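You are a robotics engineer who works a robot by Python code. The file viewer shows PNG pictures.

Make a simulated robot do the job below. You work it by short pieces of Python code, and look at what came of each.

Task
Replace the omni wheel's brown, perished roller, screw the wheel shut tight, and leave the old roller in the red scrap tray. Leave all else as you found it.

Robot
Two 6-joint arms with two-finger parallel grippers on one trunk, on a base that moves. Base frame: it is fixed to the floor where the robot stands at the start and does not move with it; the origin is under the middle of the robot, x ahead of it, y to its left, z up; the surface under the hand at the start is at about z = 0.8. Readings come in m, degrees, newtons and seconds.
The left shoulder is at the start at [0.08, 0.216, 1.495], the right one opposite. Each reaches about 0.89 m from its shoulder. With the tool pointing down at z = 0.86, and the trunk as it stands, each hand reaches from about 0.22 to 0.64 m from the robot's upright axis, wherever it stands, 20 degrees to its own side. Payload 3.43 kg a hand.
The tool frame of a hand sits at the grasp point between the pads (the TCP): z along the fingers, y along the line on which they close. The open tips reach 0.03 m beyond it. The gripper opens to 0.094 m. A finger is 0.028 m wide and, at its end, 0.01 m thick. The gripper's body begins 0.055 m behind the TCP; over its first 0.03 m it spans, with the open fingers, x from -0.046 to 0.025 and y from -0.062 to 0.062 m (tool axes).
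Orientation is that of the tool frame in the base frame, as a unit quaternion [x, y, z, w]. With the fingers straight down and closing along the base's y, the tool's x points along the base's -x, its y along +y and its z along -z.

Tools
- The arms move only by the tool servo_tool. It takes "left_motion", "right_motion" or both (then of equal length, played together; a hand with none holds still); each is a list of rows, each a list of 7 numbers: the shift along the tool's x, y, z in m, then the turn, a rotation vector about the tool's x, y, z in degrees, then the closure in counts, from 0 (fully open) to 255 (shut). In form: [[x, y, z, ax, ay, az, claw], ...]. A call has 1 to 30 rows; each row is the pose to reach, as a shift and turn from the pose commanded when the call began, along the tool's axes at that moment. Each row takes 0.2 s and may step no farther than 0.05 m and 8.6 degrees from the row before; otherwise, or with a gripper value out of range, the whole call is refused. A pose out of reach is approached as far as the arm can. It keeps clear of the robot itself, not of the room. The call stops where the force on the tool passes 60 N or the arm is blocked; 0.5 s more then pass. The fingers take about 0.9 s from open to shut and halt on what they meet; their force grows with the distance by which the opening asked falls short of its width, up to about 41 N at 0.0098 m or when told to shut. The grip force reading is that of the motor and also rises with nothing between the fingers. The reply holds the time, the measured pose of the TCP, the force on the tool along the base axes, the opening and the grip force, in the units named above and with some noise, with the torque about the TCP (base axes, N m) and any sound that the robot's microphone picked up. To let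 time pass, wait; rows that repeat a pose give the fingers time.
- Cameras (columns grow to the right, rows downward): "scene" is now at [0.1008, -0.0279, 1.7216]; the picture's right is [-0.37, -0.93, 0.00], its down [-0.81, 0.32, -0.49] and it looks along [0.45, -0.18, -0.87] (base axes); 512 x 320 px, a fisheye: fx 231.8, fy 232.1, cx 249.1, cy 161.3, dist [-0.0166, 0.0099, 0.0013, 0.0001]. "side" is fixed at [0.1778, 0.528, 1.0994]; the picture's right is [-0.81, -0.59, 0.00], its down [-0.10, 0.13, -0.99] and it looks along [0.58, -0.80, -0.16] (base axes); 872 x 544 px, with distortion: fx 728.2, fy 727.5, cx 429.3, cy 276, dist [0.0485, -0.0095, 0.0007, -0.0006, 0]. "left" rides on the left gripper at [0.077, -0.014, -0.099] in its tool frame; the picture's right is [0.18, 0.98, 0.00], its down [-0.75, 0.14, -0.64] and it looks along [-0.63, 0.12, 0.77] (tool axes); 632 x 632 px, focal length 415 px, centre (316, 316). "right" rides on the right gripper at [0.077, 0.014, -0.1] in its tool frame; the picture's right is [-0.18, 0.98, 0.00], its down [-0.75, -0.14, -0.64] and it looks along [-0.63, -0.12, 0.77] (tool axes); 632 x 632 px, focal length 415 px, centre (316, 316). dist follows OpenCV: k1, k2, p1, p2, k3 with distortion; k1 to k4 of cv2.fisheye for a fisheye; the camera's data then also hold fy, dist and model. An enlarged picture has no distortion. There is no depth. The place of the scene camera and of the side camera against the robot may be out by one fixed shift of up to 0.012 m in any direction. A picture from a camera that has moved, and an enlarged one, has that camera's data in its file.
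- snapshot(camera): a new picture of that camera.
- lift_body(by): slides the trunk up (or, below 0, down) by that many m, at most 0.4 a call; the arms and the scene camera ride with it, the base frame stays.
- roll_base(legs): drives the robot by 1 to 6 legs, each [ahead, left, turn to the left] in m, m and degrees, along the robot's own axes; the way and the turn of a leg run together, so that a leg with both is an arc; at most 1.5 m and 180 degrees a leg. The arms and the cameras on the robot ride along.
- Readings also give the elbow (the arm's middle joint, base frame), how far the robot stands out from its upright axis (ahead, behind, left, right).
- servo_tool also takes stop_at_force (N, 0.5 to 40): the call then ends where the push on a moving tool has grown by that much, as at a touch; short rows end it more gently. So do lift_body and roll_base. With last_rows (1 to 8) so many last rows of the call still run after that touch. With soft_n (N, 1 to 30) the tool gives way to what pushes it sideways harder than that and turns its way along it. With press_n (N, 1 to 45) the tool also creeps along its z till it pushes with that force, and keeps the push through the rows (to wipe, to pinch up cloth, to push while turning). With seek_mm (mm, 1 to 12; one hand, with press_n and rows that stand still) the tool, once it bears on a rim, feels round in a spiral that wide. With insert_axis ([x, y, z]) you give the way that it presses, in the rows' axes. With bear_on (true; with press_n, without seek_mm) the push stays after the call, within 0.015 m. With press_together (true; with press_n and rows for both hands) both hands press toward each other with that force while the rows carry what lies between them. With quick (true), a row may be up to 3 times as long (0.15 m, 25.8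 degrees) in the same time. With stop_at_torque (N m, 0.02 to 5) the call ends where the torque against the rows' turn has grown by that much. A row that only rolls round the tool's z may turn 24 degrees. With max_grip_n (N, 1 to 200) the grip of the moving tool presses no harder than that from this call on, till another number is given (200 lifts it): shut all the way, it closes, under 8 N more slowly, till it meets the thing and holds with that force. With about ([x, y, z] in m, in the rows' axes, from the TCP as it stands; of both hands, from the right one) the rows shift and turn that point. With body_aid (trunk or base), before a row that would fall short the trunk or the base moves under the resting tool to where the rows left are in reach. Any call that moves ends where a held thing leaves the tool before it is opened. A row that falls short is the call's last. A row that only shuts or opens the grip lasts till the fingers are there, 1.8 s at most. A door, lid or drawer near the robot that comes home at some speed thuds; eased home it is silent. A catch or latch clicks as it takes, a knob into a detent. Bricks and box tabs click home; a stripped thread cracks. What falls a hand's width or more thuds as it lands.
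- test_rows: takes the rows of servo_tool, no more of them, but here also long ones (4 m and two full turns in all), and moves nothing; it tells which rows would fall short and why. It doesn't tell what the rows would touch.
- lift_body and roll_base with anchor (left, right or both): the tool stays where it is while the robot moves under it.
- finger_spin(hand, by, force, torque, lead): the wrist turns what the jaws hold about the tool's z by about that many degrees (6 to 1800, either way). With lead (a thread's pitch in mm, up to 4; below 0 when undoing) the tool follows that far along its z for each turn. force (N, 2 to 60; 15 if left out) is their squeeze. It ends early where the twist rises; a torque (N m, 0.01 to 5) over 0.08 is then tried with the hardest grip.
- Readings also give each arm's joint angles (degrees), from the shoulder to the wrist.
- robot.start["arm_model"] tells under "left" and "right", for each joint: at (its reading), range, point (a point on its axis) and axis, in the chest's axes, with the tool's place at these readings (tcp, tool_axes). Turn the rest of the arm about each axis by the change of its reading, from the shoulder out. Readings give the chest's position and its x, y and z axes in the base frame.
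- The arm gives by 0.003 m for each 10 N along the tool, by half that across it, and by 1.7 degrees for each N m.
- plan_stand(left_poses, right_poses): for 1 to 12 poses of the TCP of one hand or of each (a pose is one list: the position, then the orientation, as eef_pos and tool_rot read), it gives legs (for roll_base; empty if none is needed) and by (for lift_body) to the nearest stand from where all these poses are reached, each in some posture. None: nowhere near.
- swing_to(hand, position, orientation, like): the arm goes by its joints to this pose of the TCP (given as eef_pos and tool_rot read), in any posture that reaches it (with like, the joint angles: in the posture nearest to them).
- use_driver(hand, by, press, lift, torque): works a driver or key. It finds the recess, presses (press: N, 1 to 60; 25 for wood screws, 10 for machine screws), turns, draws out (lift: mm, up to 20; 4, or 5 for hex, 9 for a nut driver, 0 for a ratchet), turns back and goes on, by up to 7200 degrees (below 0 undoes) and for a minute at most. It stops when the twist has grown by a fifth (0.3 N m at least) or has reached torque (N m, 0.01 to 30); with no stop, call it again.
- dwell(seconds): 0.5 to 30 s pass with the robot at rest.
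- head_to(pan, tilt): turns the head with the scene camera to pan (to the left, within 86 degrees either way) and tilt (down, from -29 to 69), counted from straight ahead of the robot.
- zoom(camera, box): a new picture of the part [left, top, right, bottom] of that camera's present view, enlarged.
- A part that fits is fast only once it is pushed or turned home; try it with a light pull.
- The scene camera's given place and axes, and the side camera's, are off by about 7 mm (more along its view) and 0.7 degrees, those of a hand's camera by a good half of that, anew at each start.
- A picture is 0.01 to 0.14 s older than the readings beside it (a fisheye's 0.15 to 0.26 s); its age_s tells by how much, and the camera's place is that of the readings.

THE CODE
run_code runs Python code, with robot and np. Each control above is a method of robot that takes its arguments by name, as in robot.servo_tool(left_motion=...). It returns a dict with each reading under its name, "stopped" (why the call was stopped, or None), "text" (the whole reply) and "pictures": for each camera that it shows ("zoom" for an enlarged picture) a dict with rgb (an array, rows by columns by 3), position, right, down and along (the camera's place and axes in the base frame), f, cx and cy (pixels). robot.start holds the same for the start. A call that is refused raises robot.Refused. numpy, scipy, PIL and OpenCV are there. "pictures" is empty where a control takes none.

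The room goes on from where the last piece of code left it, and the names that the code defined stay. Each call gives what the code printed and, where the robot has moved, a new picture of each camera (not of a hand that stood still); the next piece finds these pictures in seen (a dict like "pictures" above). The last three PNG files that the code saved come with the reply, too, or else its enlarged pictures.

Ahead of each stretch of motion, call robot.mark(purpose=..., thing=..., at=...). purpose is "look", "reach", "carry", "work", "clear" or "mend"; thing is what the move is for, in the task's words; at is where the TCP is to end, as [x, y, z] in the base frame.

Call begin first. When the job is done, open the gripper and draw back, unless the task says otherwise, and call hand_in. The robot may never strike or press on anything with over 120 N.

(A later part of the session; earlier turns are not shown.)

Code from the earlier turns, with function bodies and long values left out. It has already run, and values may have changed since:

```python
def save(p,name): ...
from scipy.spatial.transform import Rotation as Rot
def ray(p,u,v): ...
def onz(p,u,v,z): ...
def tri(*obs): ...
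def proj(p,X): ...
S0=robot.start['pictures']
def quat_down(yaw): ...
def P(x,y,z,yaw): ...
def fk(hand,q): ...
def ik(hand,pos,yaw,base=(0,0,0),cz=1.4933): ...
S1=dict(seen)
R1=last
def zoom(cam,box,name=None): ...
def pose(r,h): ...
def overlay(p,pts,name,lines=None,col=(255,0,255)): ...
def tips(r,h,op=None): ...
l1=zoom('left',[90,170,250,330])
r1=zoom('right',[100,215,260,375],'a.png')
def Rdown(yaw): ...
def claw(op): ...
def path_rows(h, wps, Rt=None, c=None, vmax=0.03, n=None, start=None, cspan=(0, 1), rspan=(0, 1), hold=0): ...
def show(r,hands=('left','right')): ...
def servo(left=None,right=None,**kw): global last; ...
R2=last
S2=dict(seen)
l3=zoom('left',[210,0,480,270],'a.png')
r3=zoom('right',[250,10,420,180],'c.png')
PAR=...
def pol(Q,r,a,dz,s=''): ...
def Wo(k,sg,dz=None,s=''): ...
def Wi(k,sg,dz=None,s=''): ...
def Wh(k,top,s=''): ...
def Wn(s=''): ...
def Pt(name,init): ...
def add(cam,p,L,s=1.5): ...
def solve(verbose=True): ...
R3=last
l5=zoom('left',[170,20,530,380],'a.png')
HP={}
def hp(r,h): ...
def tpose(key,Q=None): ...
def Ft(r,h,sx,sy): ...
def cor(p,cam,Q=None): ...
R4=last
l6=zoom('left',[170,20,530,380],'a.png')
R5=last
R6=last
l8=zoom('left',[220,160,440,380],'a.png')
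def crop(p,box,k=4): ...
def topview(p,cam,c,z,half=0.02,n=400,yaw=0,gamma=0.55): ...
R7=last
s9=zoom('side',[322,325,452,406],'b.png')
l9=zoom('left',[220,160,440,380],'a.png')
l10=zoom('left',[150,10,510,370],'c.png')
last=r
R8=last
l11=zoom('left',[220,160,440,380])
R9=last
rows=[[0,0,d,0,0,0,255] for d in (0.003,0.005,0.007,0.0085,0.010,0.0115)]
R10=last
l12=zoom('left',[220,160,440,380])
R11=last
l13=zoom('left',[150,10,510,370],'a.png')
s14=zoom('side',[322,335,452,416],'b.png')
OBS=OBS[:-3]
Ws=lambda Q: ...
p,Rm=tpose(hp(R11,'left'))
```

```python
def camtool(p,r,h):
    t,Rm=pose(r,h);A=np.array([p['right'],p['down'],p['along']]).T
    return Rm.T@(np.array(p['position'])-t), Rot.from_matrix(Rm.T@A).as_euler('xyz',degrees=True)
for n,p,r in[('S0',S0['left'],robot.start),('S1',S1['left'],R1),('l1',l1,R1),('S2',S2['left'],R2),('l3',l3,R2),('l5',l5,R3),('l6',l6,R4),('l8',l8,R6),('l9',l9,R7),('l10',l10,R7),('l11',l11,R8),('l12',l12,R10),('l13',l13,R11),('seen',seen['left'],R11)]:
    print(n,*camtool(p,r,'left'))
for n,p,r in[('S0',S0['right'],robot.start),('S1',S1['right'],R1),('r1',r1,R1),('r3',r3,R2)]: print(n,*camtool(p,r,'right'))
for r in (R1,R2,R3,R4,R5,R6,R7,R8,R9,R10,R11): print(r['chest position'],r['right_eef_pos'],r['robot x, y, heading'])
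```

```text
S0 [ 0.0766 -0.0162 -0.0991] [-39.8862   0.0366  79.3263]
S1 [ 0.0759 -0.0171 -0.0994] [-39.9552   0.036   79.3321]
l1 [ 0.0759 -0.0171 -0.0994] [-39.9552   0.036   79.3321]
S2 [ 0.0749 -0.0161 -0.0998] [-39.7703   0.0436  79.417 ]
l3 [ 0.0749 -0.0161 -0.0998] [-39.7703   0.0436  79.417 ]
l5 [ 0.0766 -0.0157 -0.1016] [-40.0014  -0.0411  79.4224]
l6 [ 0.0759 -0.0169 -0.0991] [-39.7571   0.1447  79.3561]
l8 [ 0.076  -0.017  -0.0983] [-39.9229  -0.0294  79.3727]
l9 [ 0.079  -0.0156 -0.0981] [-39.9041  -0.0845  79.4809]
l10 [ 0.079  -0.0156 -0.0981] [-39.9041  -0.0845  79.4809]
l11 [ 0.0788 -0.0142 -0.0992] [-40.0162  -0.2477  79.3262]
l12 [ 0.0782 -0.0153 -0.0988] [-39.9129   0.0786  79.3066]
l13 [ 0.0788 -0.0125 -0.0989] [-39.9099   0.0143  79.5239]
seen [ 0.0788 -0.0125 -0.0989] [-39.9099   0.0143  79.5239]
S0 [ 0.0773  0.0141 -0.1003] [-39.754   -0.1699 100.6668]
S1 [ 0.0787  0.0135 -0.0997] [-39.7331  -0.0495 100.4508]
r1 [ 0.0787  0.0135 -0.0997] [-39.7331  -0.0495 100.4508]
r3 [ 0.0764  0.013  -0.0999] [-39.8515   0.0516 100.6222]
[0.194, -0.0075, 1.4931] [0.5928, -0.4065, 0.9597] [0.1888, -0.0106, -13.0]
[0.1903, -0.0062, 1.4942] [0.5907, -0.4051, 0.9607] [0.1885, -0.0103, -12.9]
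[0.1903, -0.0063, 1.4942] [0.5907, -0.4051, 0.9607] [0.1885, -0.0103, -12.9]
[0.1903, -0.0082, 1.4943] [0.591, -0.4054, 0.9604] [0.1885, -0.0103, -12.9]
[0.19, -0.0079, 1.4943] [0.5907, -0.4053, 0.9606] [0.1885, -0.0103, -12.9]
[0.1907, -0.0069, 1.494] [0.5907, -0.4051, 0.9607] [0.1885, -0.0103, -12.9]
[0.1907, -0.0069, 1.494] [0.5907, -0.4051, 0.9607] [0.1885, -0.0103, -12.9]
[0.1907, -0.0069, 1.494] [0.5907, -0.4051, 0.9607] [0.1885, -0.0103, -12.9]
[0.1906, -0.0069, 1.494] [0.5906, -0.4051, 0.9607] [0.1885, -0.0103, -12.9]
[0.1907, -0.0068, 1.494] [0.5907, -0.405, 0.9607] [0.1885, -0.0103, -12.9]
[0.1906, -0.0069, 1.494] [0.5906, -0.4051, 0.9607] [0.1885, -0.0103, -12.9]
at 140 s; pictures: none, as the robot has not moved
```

```python
MOUNT={'left':(np.array([0.077,-0.014,-0.099]),Rot.from_euler('xyz',[-39.88,0.0,79.37],degrees=True).as_matrix()),
       'right':(np.array([0.077,0.014,-0.100]),Rot.from_euler('xyz',[-39.80,0.0,100.63],degrees=True).as_matrix())}
def campose(p,h):
    t,Rm=MOUNT[h];A=np.array([p['right'],p['down'],p['along']]).T
    U,_,Vt=np.linalg.svd(A@Rm.T);Rh=U@Vt
    return np.array(p['position'])-Rh@t,Rh
def hpc(r,h,p):
    key=hp(r,h);HP[key]=(campose(p,h),r[h+'_opening']);p['key']=key;return key
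for p,r,h in[(l1,R1,'left'),(r1,R1,'right'),(l3,R2,'left'),(l5,R3,'left'),(l10,R7,'left'),(l11,R8,'left'),(l12,R10,'left'),(l13,R11,'left')]: hpc(r,h,p)
k=hpc(R2,'right',r3)
for o in OBS:
    if o[0]=='right' and o[1]['f']==r3['f']: o[1]['key']=k
solve()
p,Rm=tpose(hp(R11,'left'));print('stud top in tool',Rm.T@(Ws(PAR)-p),'hand',p)
```

```text
cx=0.6817±0.0004 cy=-0.0650±0.0004 zt=0.8596±0.0006 th=-12.3971±0.1237 Ro=0.0620±0.0002 al=12.1114±0.0452 Ri=0.0280±0.0001 be=8.5332±0.1251 Rh=0.0195±0.0001 zh=0.0120±0.0002 zn=0.0275±0.0003 t1=0.0050±0.0002 t2=0.0167±0.0002 hw=0.0137±0.0001 g=0.0009±0.0001 tz=0.0299±0.0004 sidet0=-0.0062±0.0020 sider0=0.4023±0.1124 sidet1=-0.0000±0.0017 sider1=-0.1972±0.1261 sidet2=0.0019±0.0019 sider2=-0.1208±0.0831 scenet0=-0.0015±0.0047 scener0=-0.2561±0.2955 scenet1=0.0019±0.0049 scener1=-0.2047±0.2864 scenet2=-0.0014±0.0049 scener2=-0.6772±0.2993 leftt0=-0.0038±0.0004 leftr0=-0.1022±0.1492 leftt1=-0.0026±0.0005 leftr1=-0.2383±0.1574 leftt2=0.0101±0.0005 leftr2=-0.1048±0.1021 rightt0=-0.0014±0.0008 rightr0=0.0939±0.2823 rightt1=-0.0004±0.0008 rightr1=-0.0777±0.2932 rightt2=0.0062±0.0007 rightr2=-0.2986±0.1864 st10_0=0.5621±0.0007 st10_1=-0.3723±0.0009 st10_2=0.8128±0.0009 st9_0=0.5659±0.0007 st9_1=-0.3548±0.0009 st9_2=0.8126±0.0009 pinN0=0.5353±0.0007 pinN1=-0.4008±0.0009 pinN2=0.8204±0.0010 pinF0=0.5813±0.0008 pinF1=-0.4101±0.0010 pinF2=0.8204±0.0010 l2.3_t0=0.0005±0.0007 l2.3_r0=0.0288±0.1422 l2.3_t1=0.0007±0.0007 l2.3_r1=-0.0138±0.1497 l2.3_t2=-0.0003±0.0005 l2.3_r2=0.0147±0.1474 l2.3_o=-0.0000±0.0002 r2.3_t0=0.0003±0.0006 r2.3_r0=0.0109±0.1457 r2.3_t1=0.0001±0.0006 r2.3_r1=-0.0009±0.1494 r2.3_t2=0.0006±0.0006 r2.3_r2=-0.0222±0.1477 r2.3_o=-0.0000±0.0002 l5.1_t0=-0.0005±0.0004 l5.1_r0=0.0645±0.1306 l5.1_t1=-0.0000±0.0004 l5.1_r1=-0.0758±0.1356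 l5.1_t2=0.0001±0.0004 l5.1_r2=0.0557±0.1030 l5.1_o=-0.0000±0.0002 l6.4_t0=0.0006±0.0004 l6.4_r0=0.0205±0.1312 l6.4_t1=0.0004±0.0004 l6.4_r1=0.0294±0.1367 l6.4_t2=-0.0006±0.0004 l6.4_r2=-0.0177±0.1074 l6.4_o=0.0000±0.0002 l114.7_t0=-0.0018±0.0004 l114.7_r0=-0.0391±0.1416 l114.7_t1=-0.0003±0.0004 l114.7_r1=0.0758±0.1475 l114.7_t2=0.0007±0.0004 l114.7_r2=-0.0782±0.1097 l114.7_o=0.0000±0.0002 l131.6_t0=0.0000±0.0006 l131.6_r0=-0.0000±0.1500 l131.6_t1=-0.0000±0.0006 l131.6_r1=0.0000±0.1500 l131.6_t2=-0.0000±0.0006 l131.6_r2=0.0000±0.1500 l131.6_o=-0.0000±0.0002 l136.3_t0=-0.0000±0.0006 l136.3_r0=-0.0000±0.1500 l136.3_t1=-0.0000±0.0006 l136.3_r1=-0.0000±0.1500 l136.3_t2=0.0000±0.0006 l136.3_r2=-0.0000±0.1500 l136.3_o=-0.0000±0.0002 l139.9_t0=-0.0000±0.0004 l139.9_r0=0.0039±0.1352 l139.9_t1=-0.0009±0.0004 l139.9_r1=-0.0322±0.1341 l139.9_t2=-0.0006±0.0004 l139.9_r2=-0.0836±0.1073 l139.9_o=0.0000±0.0002 zs=0.0247±0.0003 r5.1_t0=0.0000±0.0005 r5.1_r0=0.0023±0.1489 r5.1_t1=-0.0000±0.0006 r5.1_r1=-0.0014±0.1438 r5.1_t2=0.0001±0.0006 r5.1_r2=-0.0001±0.1477 r5.1_o=0.0000±0.0002
rms 0.7927367337187391 [(11, 'left', 260, 465, array([4.7, 2.9])), (87, 'left', 326, 195, array([-1.5,  7.9])), (88, 'left', 286, 190, array([-0.6,  5.5])), (99, 'right', 129, 400, array([ -0.9, -10.7])), (126, 'left', 607, 234, array([2.1, 5.5]))]
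stud top in tool [ 0.0004 -0.0003  0.022 ] hand [ 0.6812 -0.0648  0.9062]
at 140 s; pictures: none, as the robot has not moved
```

```python
p,Rm=pose(last,'left')
robot.mark(purpose='reach',thing="the wheel's orange top plate",at=[0.6815,-0.063,0.892])
rows=[[0.0003*u,-0.0002*u,0.0145*u,0,0,0.3*u,claw(0.046-0.004*u)] for u in (0.3,0.75,1)]
rows.append(rows[-1][:6]+[255]); rows+= [rows[-1]]*2
servo(left=rows,max_grip_n=25)
R12=last
l14=zoom('left',[150,10,510,370],'a.png'); hpc(R12,'left',l14)
s15=zoom('side',[322,335,452,416],'b.png')
print(last['text'])
```

```text
t 141.9 stopped None
left [ 0.6824 -0.0643  0.8923] yaw,pitch,roll [107.31   0.16  -0.02] F [0.7, -0.9, 0.0] T [0.03, -0.02, 0.01] op 0.0332 grip 22.5
left joints allow a turn about the tool's z of: [310.0, -30.0]
time: 141.9
left_eef_pos: [0.6824, -0.0643, 0.8923]
left_tool_rot: [0.806, -0.593, -0.001, 0.001]
left_force: [0.7, -0.9, 0.0]
left_mean force: [0.3, -0.06, -0.17]
left_torque: [0.03, -0.02, 0.01]
left_opening: 0.0332
left_grip_force: 22.5
left_joint angles: [-21.6, 14.8, 0.0, 71.9, 0.0, -86.7, 141.7]
left_elbow: [0.4193, 0.114, 1.1531]
right_eef_pos: [0.5907, -0.4051, 0.9607]
right_tool_rot: [0.111, 0.994, 0.0, 0.0]
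right_force: [-0.6, 0.3, 0.6]
right_mean force: [-0.1, 0.21, 0.36]
right_torque: [0.0, 0.02, 0.0]
right_opening: 0.094
right_grip_force: 0.0
right_joint angles: [12.0, 8.3, 0.0, 92.8, 0.0, -101.1, -12.0]
right_elbow: [0.3003, -0.2729, 1.1423]
left joints allow a turn about the tool's z of: [310.0, -30.0]
trunk travel left (down, up): [-0.826, 0.014]
robot x, y, heading: [0.1885, -0.0103, -12.9]
stands out: [0.569, 0.385, 0.334, 0.362]
chest position: [0.1907, -0.0069, 1.494]
chest axes: [[0.9754, -0.2206, -0.0003], [0.2206, 0.9754, 0.0], [0.0002, -0.0001, 1.0]]
head pan, tilt: [-21.6, 60.7]
at 142 s; pictures: scene, left, side, a.png, b.png
```

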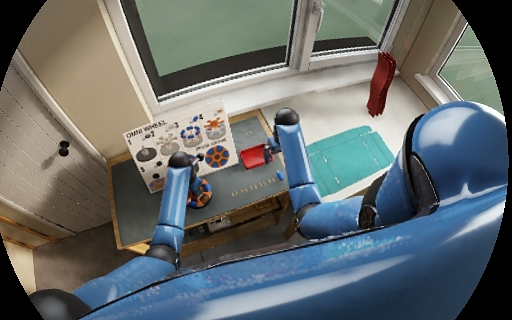

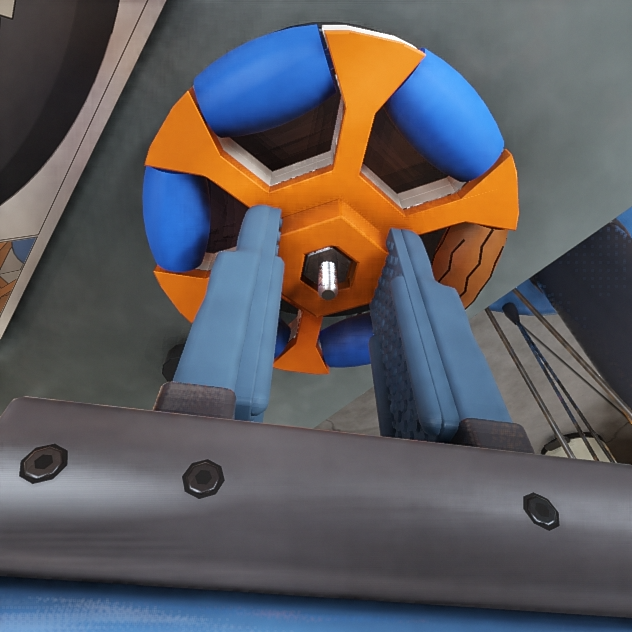

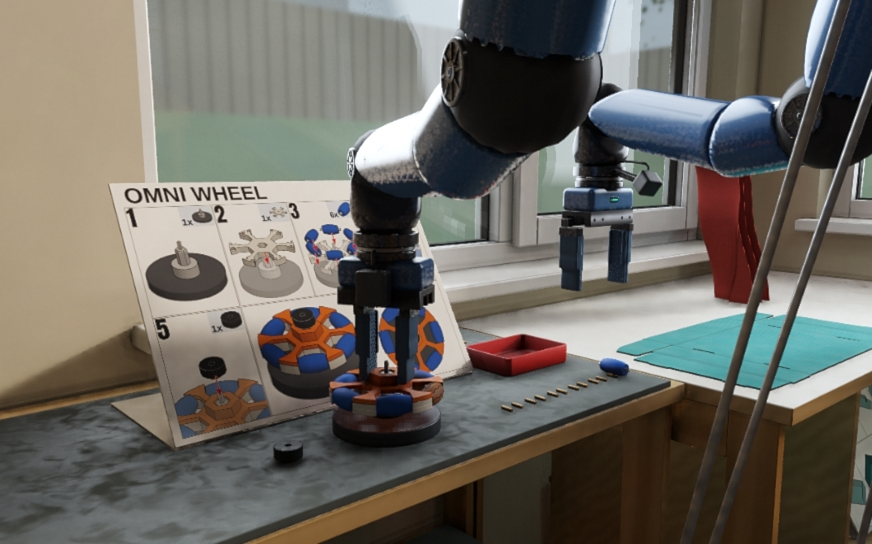

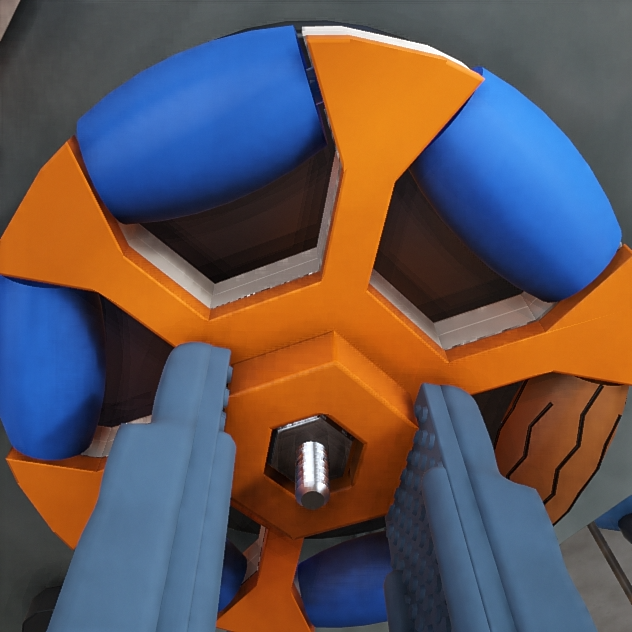

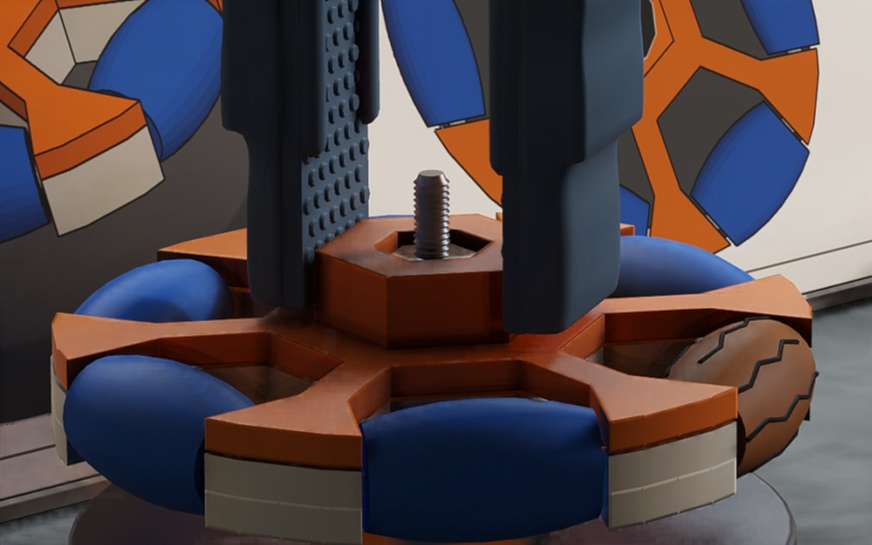

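```python
PLATEPOSE=pose(R12,'left')
robot.mark(purpose='carry',thing="the wheel's orange top plate",at=[0.6824,-0.0643,0.932])
rows=[[0,0,-d,0,0,0,255] for d in (0.002,0.006,0.011,0.016,0.021,0.026,0.031,0.036,0.039)]
servo(left=rows,stop_at_force=10)
R13=last
l15=zoom('left',[150,10,510,370],'a.png'); hpc(R13,'left',l15)
s16=zoom('side',[322,325,452,426],'b.png')
```

```text
t 144.1 stopped None
left [ 0.681  -0.0629  0.9332] yaw,pitch,roll [107.31   0.09   0.07] F [0.2, -0.5, -0.9] T [0.0, -0.01, -0.01] op 0.0332 grip 22.8
left joints allow a turn about the tool's z of: [310.0, -30.0]
at 144 s; pictures: scene, left, side, a.png, b.png
```

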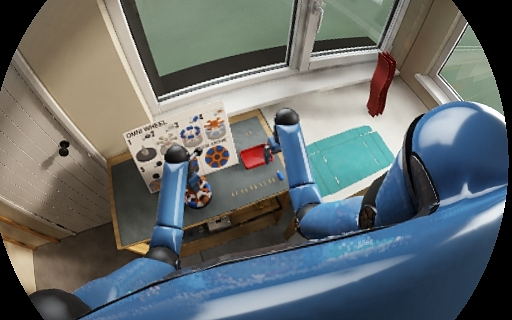

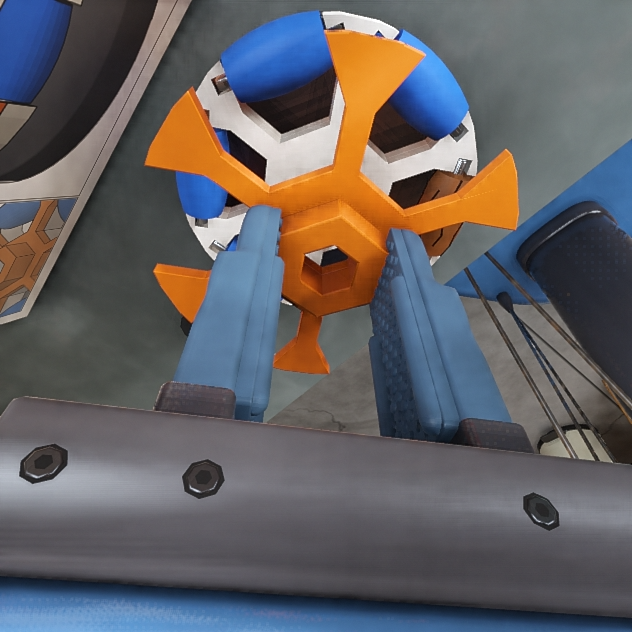

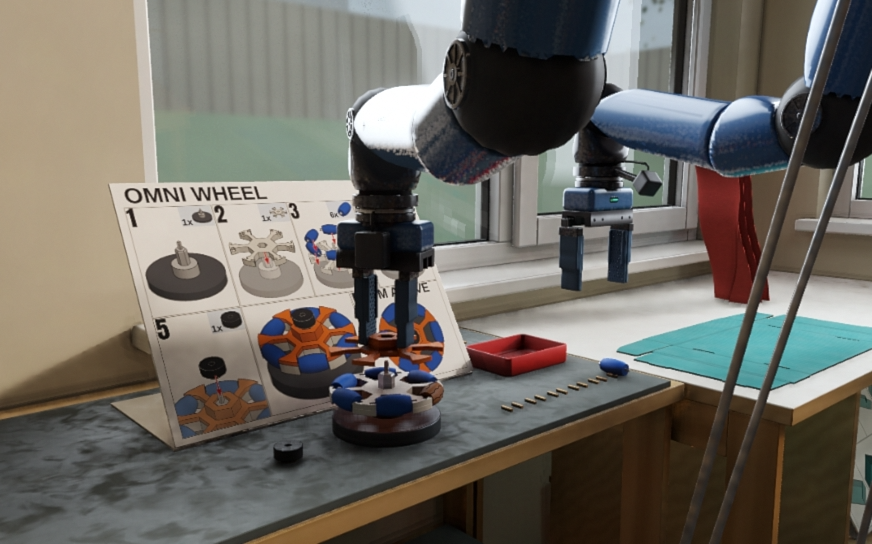

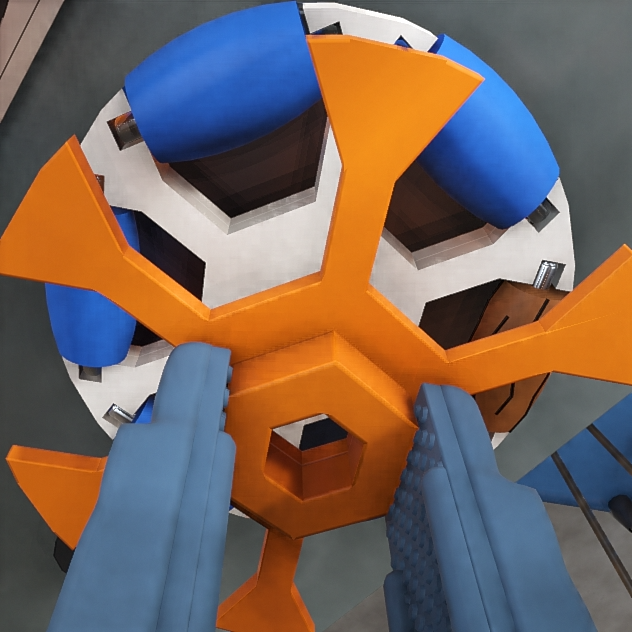

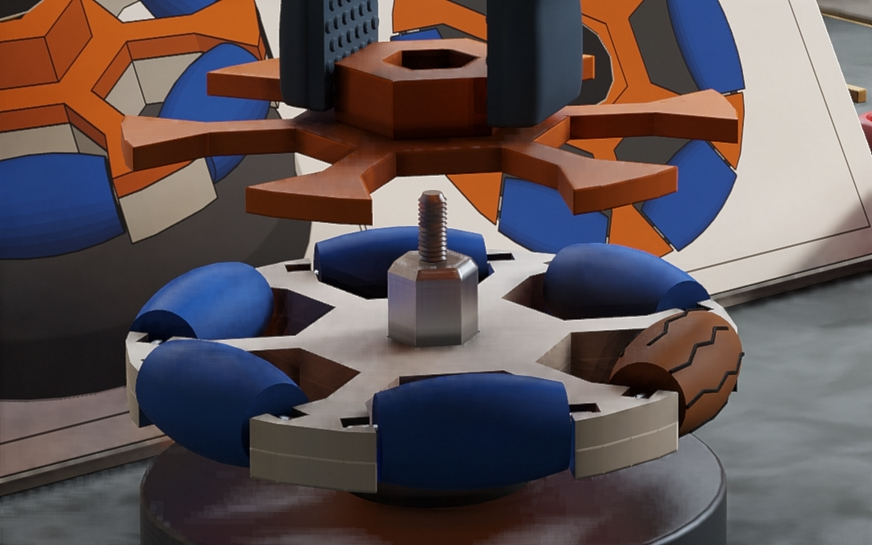

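```python
s17=zoom('side',[385,372,450,422],'a.png')
l16=zoom('left',[380,120,510,270],'b.png'); l16['key']=l15['key']
r4=zoom('right',[250,10,420,180]); hpc(R13,'right',r4)
r5=zoom('right',[290,160,570,440],'c.png'); r5['key']=r4['key']
zw=PAR['zt']-PAR['t1']
def wf(X):   # wheel frame of the brown roller's bay: radial, tangential, height over the white plate
    a=np.radians(PAR['th']+210);d=np.array(X)-[PAR['cx'],PAR['cy'],PAR['zt']-PAR['t1']]
    return np.array([d[0]*np.cos(a)+d[1]*np.sin(a),-d[0]*np.sin(a)+d[1]*np.cos(a),d[2]])
q=cor(l15,'left')
for uv in [(533,285),(542,260),(565,263),(556,289),(425,302),(501,279),(573,291),(107,122),(120,150),(143,141),(131,111)]:
    X=wf(onz(q,*uv,zw)); print(uv,X)
```

```text
(533, 285) [0.0486 0.0207 0.    ]
(542, 260) [0.0483 0.0265 0.    ]
(565, 263) [0.0538 0.0268 0.    ]
(556, 289) [0.0542 0.0207 0.    ]
(425, 302) [0.025  0.0122 0.    ]
(501, 279) [0.0407 0.0206 0.    ]
(573, 291) [0.0583 0.021  0.    ]
(107, 122) [-0.0499  0.0367  0.    ]
(120, 150) [-0.0471  0.0319  0.    ]
(143, 141) [-0.0425  0.0345  0.    ]
(131, 111) [-0.0452  0.0395  0.    ]
at 144 s; pictures: a.png, b.png, c.png
```

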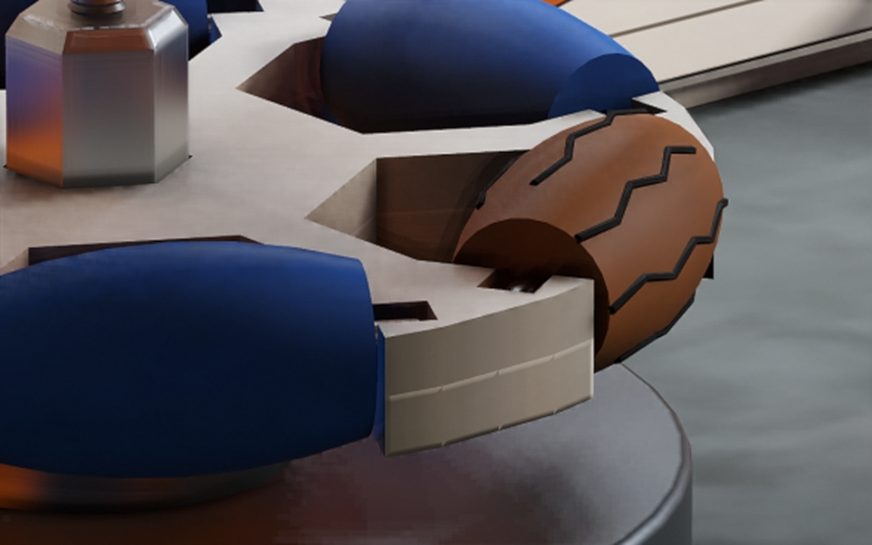

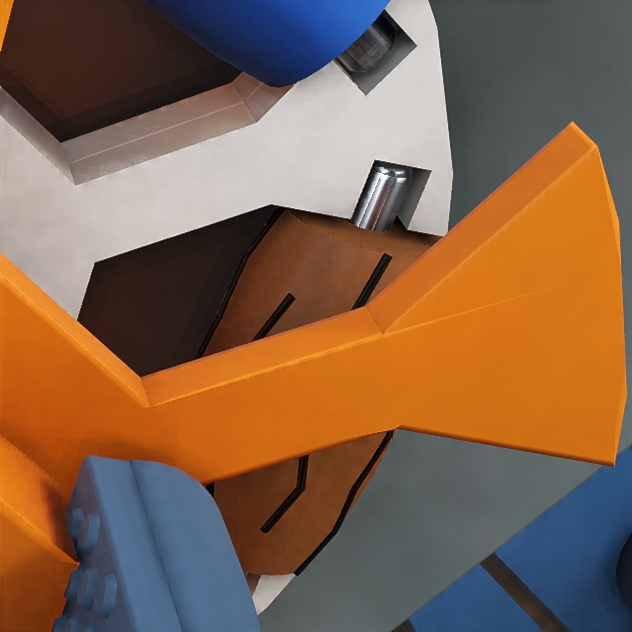

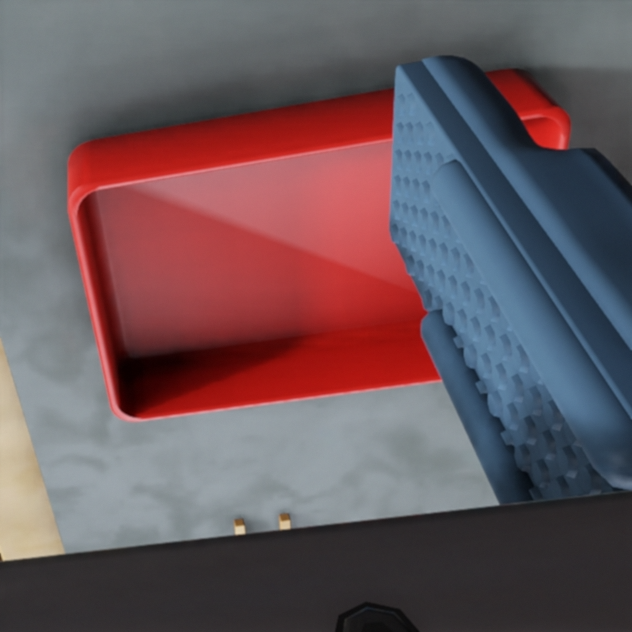

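```python
q=cor(r5,'right')
tc=[onz(q,u,v,0.833) for u,v in[(68,190),(112,422),(572,108)]]
print('tray rim',tc, 'centre',(tc[1]+tc[2])/2)
def bay(r=0.0512,t=0,h=-0.003):
    a=np.radians(PAR['th']+210)
    return np.array([PAR['cx']+r*np.cos(a)-t*np.sin(a),PAR['cy']+r*np.sin(a)+t*np.cos(a),PAR['zt']-PAR['t1']+h])
TILT=28
Rr=Rdown(PAR['th']-60)@Rot.from_euler('x',-TILT,degrees=True).as_matrix()
print('tool axes',Rr.T,'roller',bay())
pre=bay()-Rr[:,2]*(0.025+0.035)
print(pre)
p,Rm=pose(last,'left')
rowsR=path_rows('right',[[0.575,-0.15,0.97],pre],Rr,c=claw(0.033),vmax=0.032)
n=len(rowsR)
rowsL=path_rows('left',[p+[0.003,0.02,0.02],[0.715,0.185,0.955]],n=n-4,hold=4)
print(n,robot.test_rows(left_motion=rowsL,right_motion=rowsR)['text'])
```

```text
tray rim [array([ 0.6404, -0.4272,  0.833 ]), array([ 0.7262, -0.4476,  0.833 ]), array([ 0.6687, -0.3004,  0.833 ])] centre [ 0.6975 -0.374   0.833 ]
tool axes [[-0.3024  0.9532  0.    ]
 [ 0.8416  0.267   0.4695]
 [ 0.4475  0.142  -0.8829]] roller [ 0.6328 -0.0805  0.8515]
[ 0.606  -0.089   0.9045]
16 every row is in reach
at 144 s; pictures: scene, side
```

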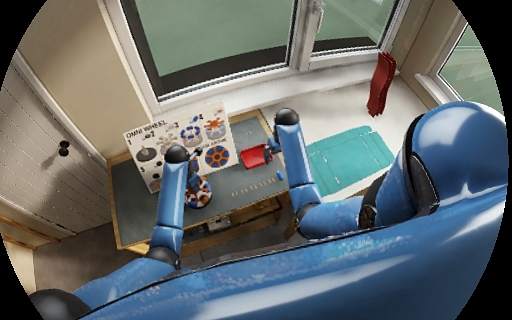

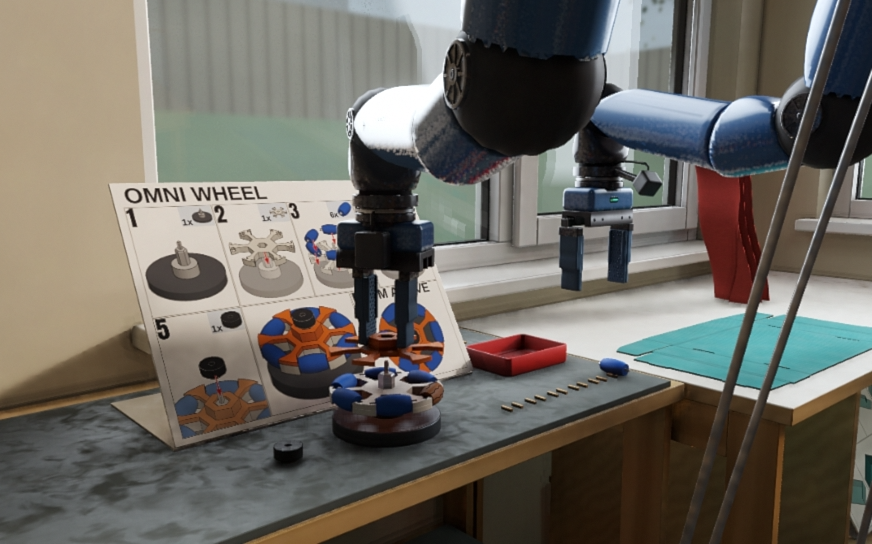

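```python
robot.mark(purpose='reach',thing="the brown roller",at=[float(x) for x in pre])
servo(left=rowsL,right=rowsR)
R14=last
r6=zoom('right',[200,60,560,420],'a.png'); hpc(R14,'right',r6)
s18=zoom('side',[340,335,470,416],'b.png')
```

```text
t 147.8 stopped None
left [0.7154 0.1839 0.9551] yaw,pitch,roll [107.31   0.16  -0.02] F [-0.5, 0.4, -0.8] T [-0.02, 0.02, 0.01] op 0.0332 grip 23.0
right [ 0.6066 -0.0886  0.904 ] yaw,pitch,roll [-70.05 -26.38   9.28] F [0.5, 0.9, -0.3] T [0.02, -0.03, 0.02] op 0.0332 grip 0.2
left joints allow a turn about the tool's z of: [280.0, -60.0]
right joints allow a turn about the tool's z of: [70.0, -260.0]
at 148 s; pictures: scene, right, left, side, a.png, b.png
```

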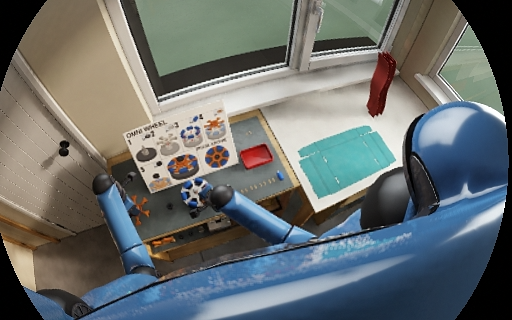

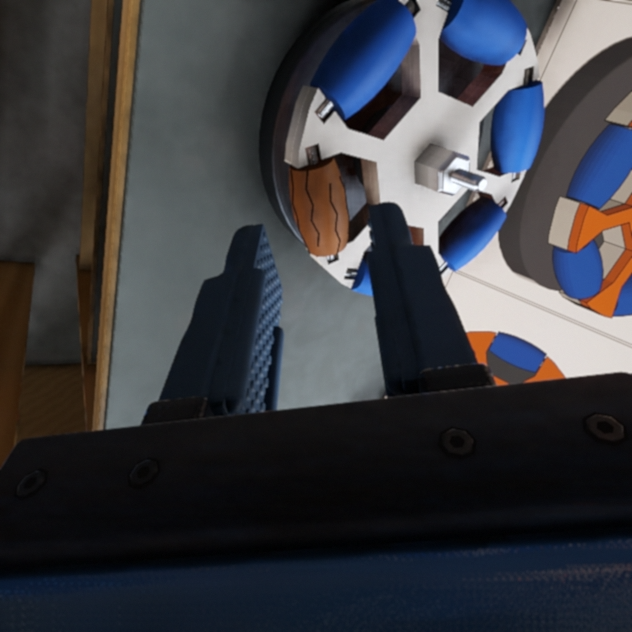

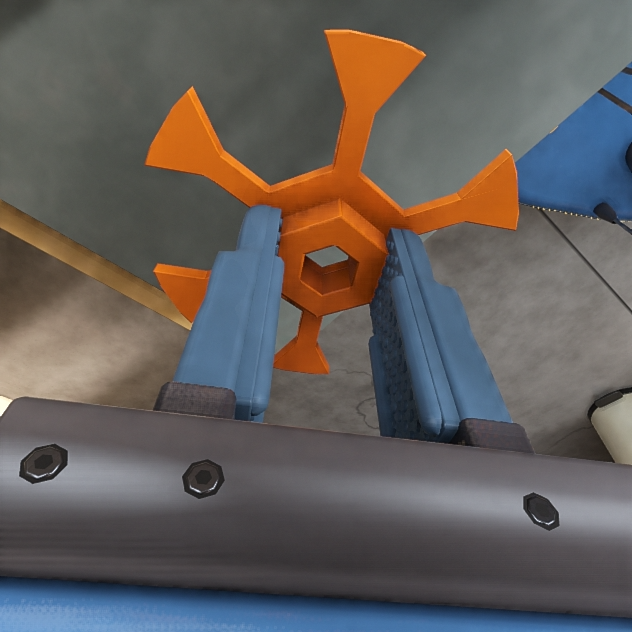

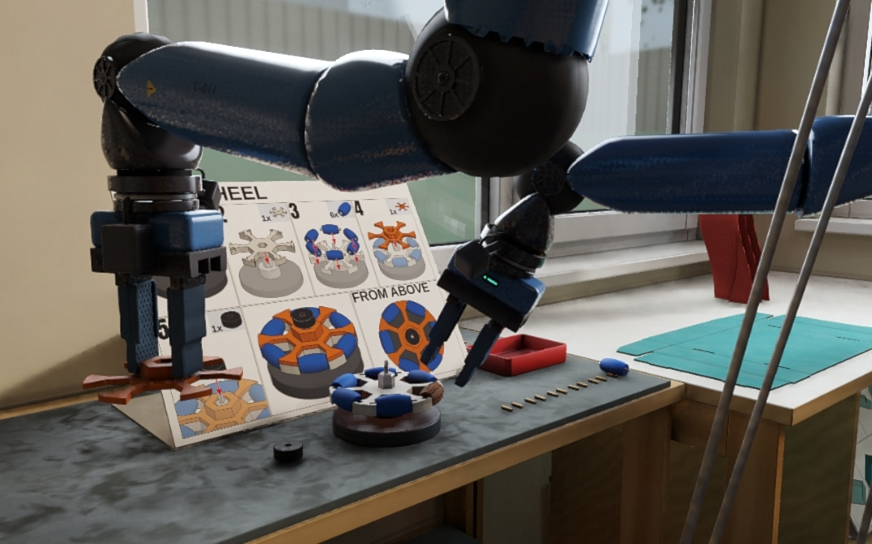

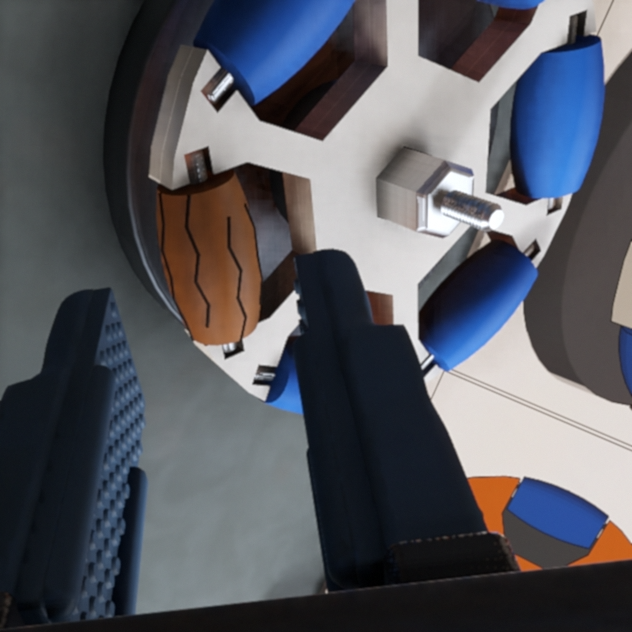

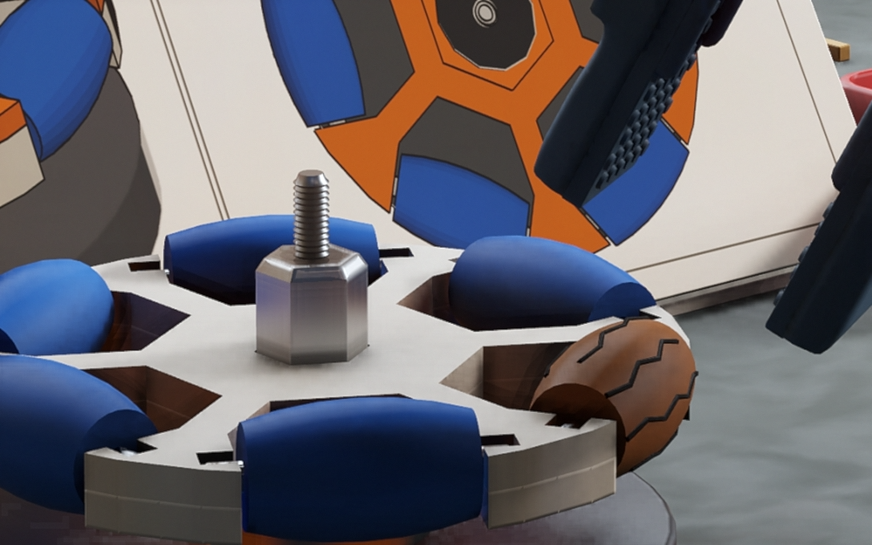

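```python
add('right',r6,[(Wi(3,1,'t1'),310,179),(Wi(3,-1,'t1'),323,139),(Wi(2,1,'t1'),386,69),(Wi(2,-1,'t1'),419,58),(Wi(1,1,'t1'),479,81),(Wi(1,-1,'t1'),491,109),(Wi(5,1,'t1'),419,285),(Wo(3,1,'t1'),159,183),(Wo(3,-1,'t1'),207,50),(Ws,496,218),
  (Ft(R14,'right',1,-1),111,289),(Ft(R14,'right',-1,-1),146,413),(Ft(R14,'right',1,1),295,256)],2)
add('side',s18,[(Ft(R14,'right',1,1),579,208),(Ft(R14,'right',1,-1),766,325)],3)
def report(keys=('cx','cy','zt','th')):
    print({k:round(float(PAR[k]),4) for k in keys})
    for i,(cam,m,fn,u,v,s) in list(enumerate(OBS))[-22:]:
        e=proj(cor(m,cam),fn(PAR))-[u,v]
        if np.linalg.norm(e)>2*s: print(i,cam,u,v,np.round(e,1))
solve(False);report(('cx','cy','zt','th','rightt0','rightt1','rightt2'))
k=hp(R14,'right');p,Rm=tpose(k);print('roller in tool',Rm.T@(bay()-p),'hand',p,'reading',pose(R14,'right')[0],'rot err',Rot.from_matrix(Rm.T@Rr).as_rotvec(degrees=True))
def pocket(sg):
    return [bay(r,sg*t,0) for r,t in[(0.0484,0.02),(0.0484,0.026),(0.054,0.026),(0.054,0.02)]]
def ring(c,ax,rad,n=24):
    ax=ax/np.linalg.norm(ax);u=np.cross(ax,[0,0,1.]);u/=np.linalg.norm(u);v=np.cross(ax,u)
    return [c+rad*(np.cos(a)*u+np.sin(a)*v) for a in np.linspace(0,2*np.pi,n+1)]
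tax=bay(t=1)-bay()
LL=[pocket(1),pocket(-1),ring(bay(),tax,0.0115),ring(bay(t=-0.019),tax,0.008),ring(bay(t=0.019),tax,0.008)]
overlay(cor(r6,'right'),[bay()],'a.png',LL);overlay(cor(s17,'side'),[bay()],'b.png',LL)
```

```text
{'cx': 0.6816, 'cy': -0.0648, 'zt': 0.8595, 'th': -12.4329, 'rightt0': -0.0008, 'rightt1': -0.0004, 'rightt2': 0.0066}
171 right 159 183 [11.8  5.4]
175 right 146 413 [-1.6 -8.4]
roller in tool [0.0027 0.0003 0.06  ] hand [ 0.6066 -0.0914  0.9044] reading [ 0.6066 -0.0886  0.904 ] rot err [-0.1895 -0.0186  0.1712]
at 148 s; pictures: a.png, b.png
```

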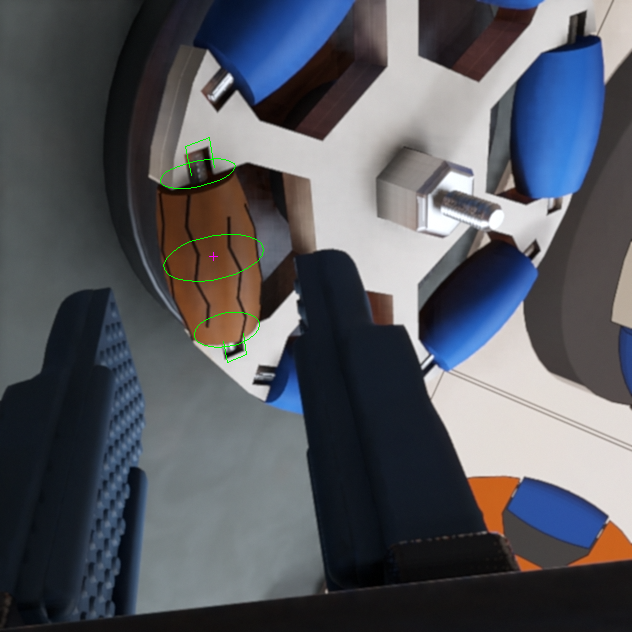

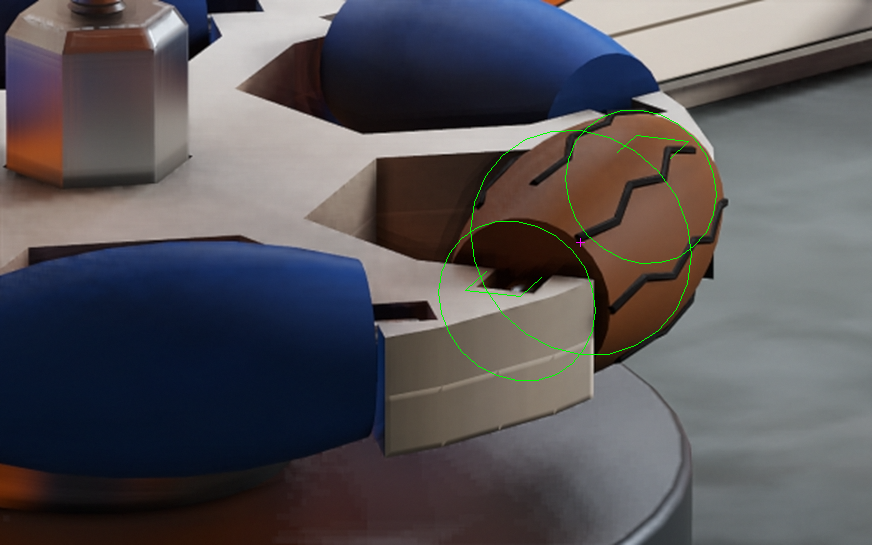

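```python
robot.mark(purpose='reach',thing="the brown roller",at=[float(x) for x in bay()-Rr[:,2]*0.025])
rows=[[0.0018*min(1,u*1.5),-0.0001,0.035*u,0,0,0,claw(0.031)] for u in (0.15,0.4,0.65,0.85,0.96,1)]
servo(right=rows,stop_at_force=5,max_grip_n=15)
R15=last
r7=zoom('right',[200,60,560,420],'a.png'); hpc(R15,'right',r7)
s19=zoom('side',[385,362,465,422],'b.png')
```

```text
t 150.1 stopped None
right [ 0.6226 -0.0821  0.8745] yaw,pitch,roll [-70.05 -26.38   9.28] F [0.3, 0.8, 0.1] T [0.01, -0.01, -0.01] op 0.033 grip 0.0
right joints allow a turn about the tool's z of: [70.0, -260.0]
at 150 s; pictures: scene, right, side, a.png, b.png
```

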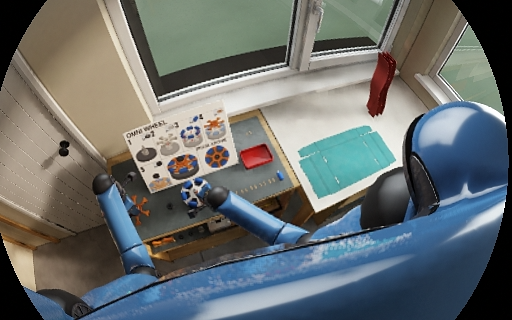

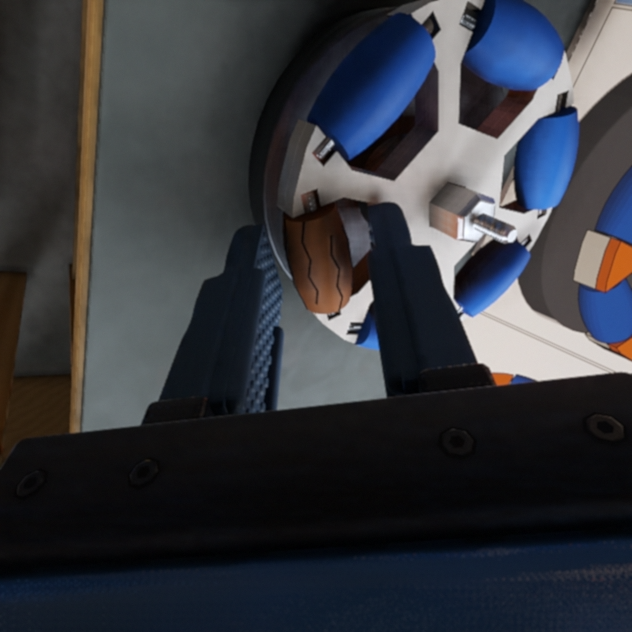

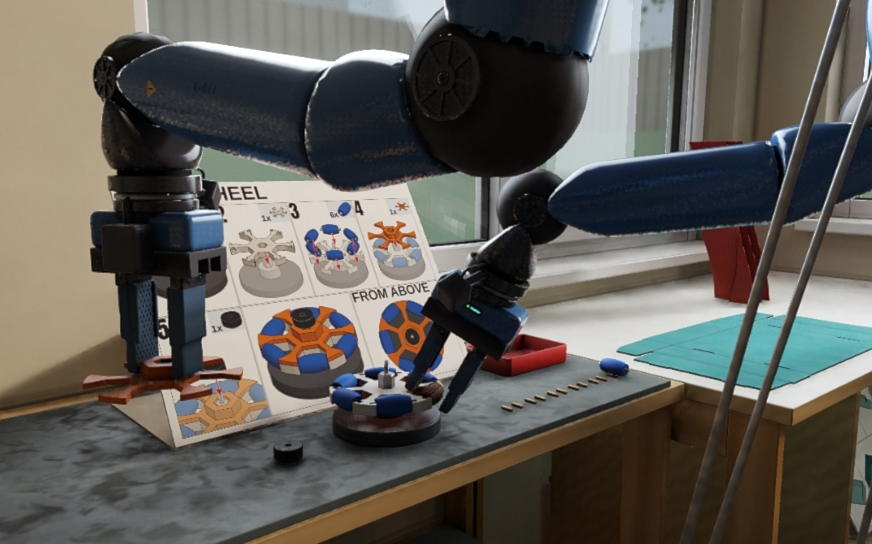

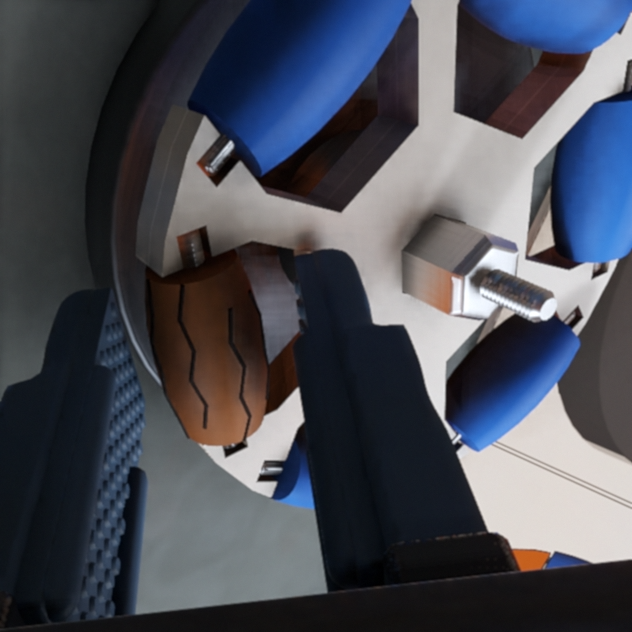

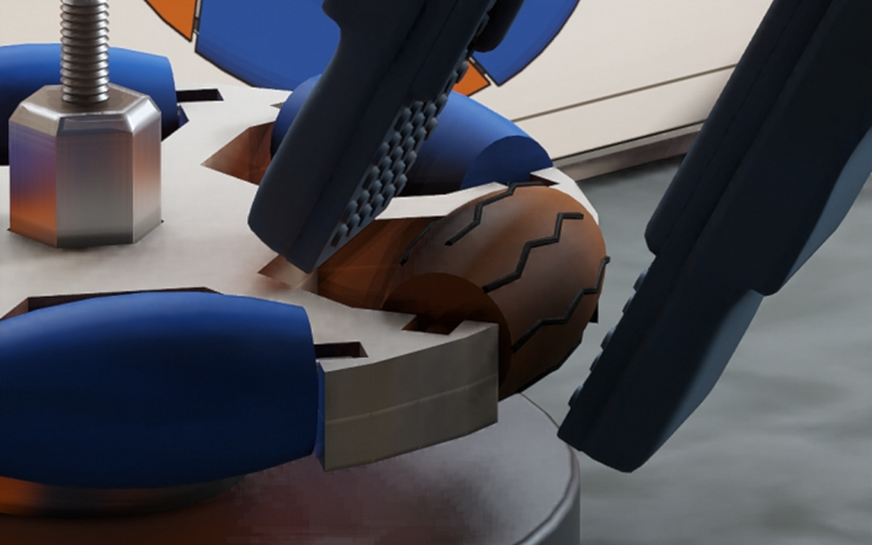

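```python
add('right',r7,[(Wi(3,-1,'t1'),340,211),(Wi(2,1,'t1'),417,126),(Wi(2,-1,'t1'),455,114),(Wi(1,1,'t1'),521,138),(Wi(1,-1,'t1'),533,169),(Wi(0,1,'t1'),526,260),(Wi(5,1,'t1'),447,361),(Ws,542,306),
  (Ft(R15,'right',1,-1),111,289),(Ft(R15,'right',1,1),295,256)],2)
add('side',s19,[(Ft(R15,'right',1,1),308,273),(Ft(R15,'right',1,-1),557,436)],3)
solve(False);report(('cx','cy','zt','th','rightt0','rightt1','rightt2'))
k=hp(R15,'right');p,Rm=tpose(k);print('roller in tool',Rm.T@(bay()-p),'hand',p,'reading',pose(R15,'right')[0])
q=cor(r7,'right');zw=PAR['zt']-PAR['t1']
print([wf(onz(q,u,v,zw)) for u,v in[(177,236),(207,226),(212,256),(185,268),(225,457),(247,447),(147,268),(253,241)]])
q=cor(s19,'side')
print([wf(onz(q,u,v,zw)) for u,v in[(403,330),(449,335),(463,321),(417,315),(497,323)]])
```

```text
{'cx': 0.6816, 'cy': -0.0645, 'zt': 0.8596, 'th': -12.4524, 'rightt0': -0.0006, 'rightt1': -0.0002, 'rightt2': 0.0063}
171 right 159 183 [12.   5.5]
175 right 146 413 [-1.5 -8.8]
186 right 542 306 [4.5 2.9]
roller in tool [ 0.0001 -0.0005  0.0258] hand [ 0.6218 -0.0836  0.8746] reading [ 0.6226 -0.0821  0.8745]
[array([ 0.0545, -0.0247,  0.    ]), array([ 0.0488, -0.0245,  0.    ]), array([ 0.0489, -0.019 ,  0.    ]), array([ 0.0543, -0.0188,  0.    ]), array([0.0545, 0.0244, 0.    ]), array([0.0491, 0.0246, 0.    ]), array([ 0.061 , -0.0214,  0.    ]), array([ 0.0406, -0.0187,  0.    ])]
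[array([ 0.0492, -0.0246,  0.    ]), array([ 0.0548, -0.0245,  0.    ]), array([ 0.0547, -0.0192,  0.    ]), array([ 0.049 , -0.0189,  0.    ]), array([ 0.0586, -0.0186,  0.    ])]
at 150 s; pictures: none, as the robot has not moved
```

```python
servo(right=[[0,-0.0005,0.0005,0,0,0,255]]*2,max_grip_n=15)
R16=last
r8=zoom('right',[230,160,430,360],'a.png'); hpc(R16,'right',r8)
s20=zoom('side',[385,362,465,422],'b.png')
```

```text
t 151.8 stopped None
right [ 0.6219 -0.0833  0.8721] yaw,pitch,roll [-70.05 -26.38   9.28] F [0.8, 0.5, -0.1] T [0.02, 0.01, -0.01] op 0.0204 grip 12.8
right joints allow a turn about the tool's z of: [70.0, -260.0]
at 152 s; pictures: scene, right, side, a.png, b.png
```

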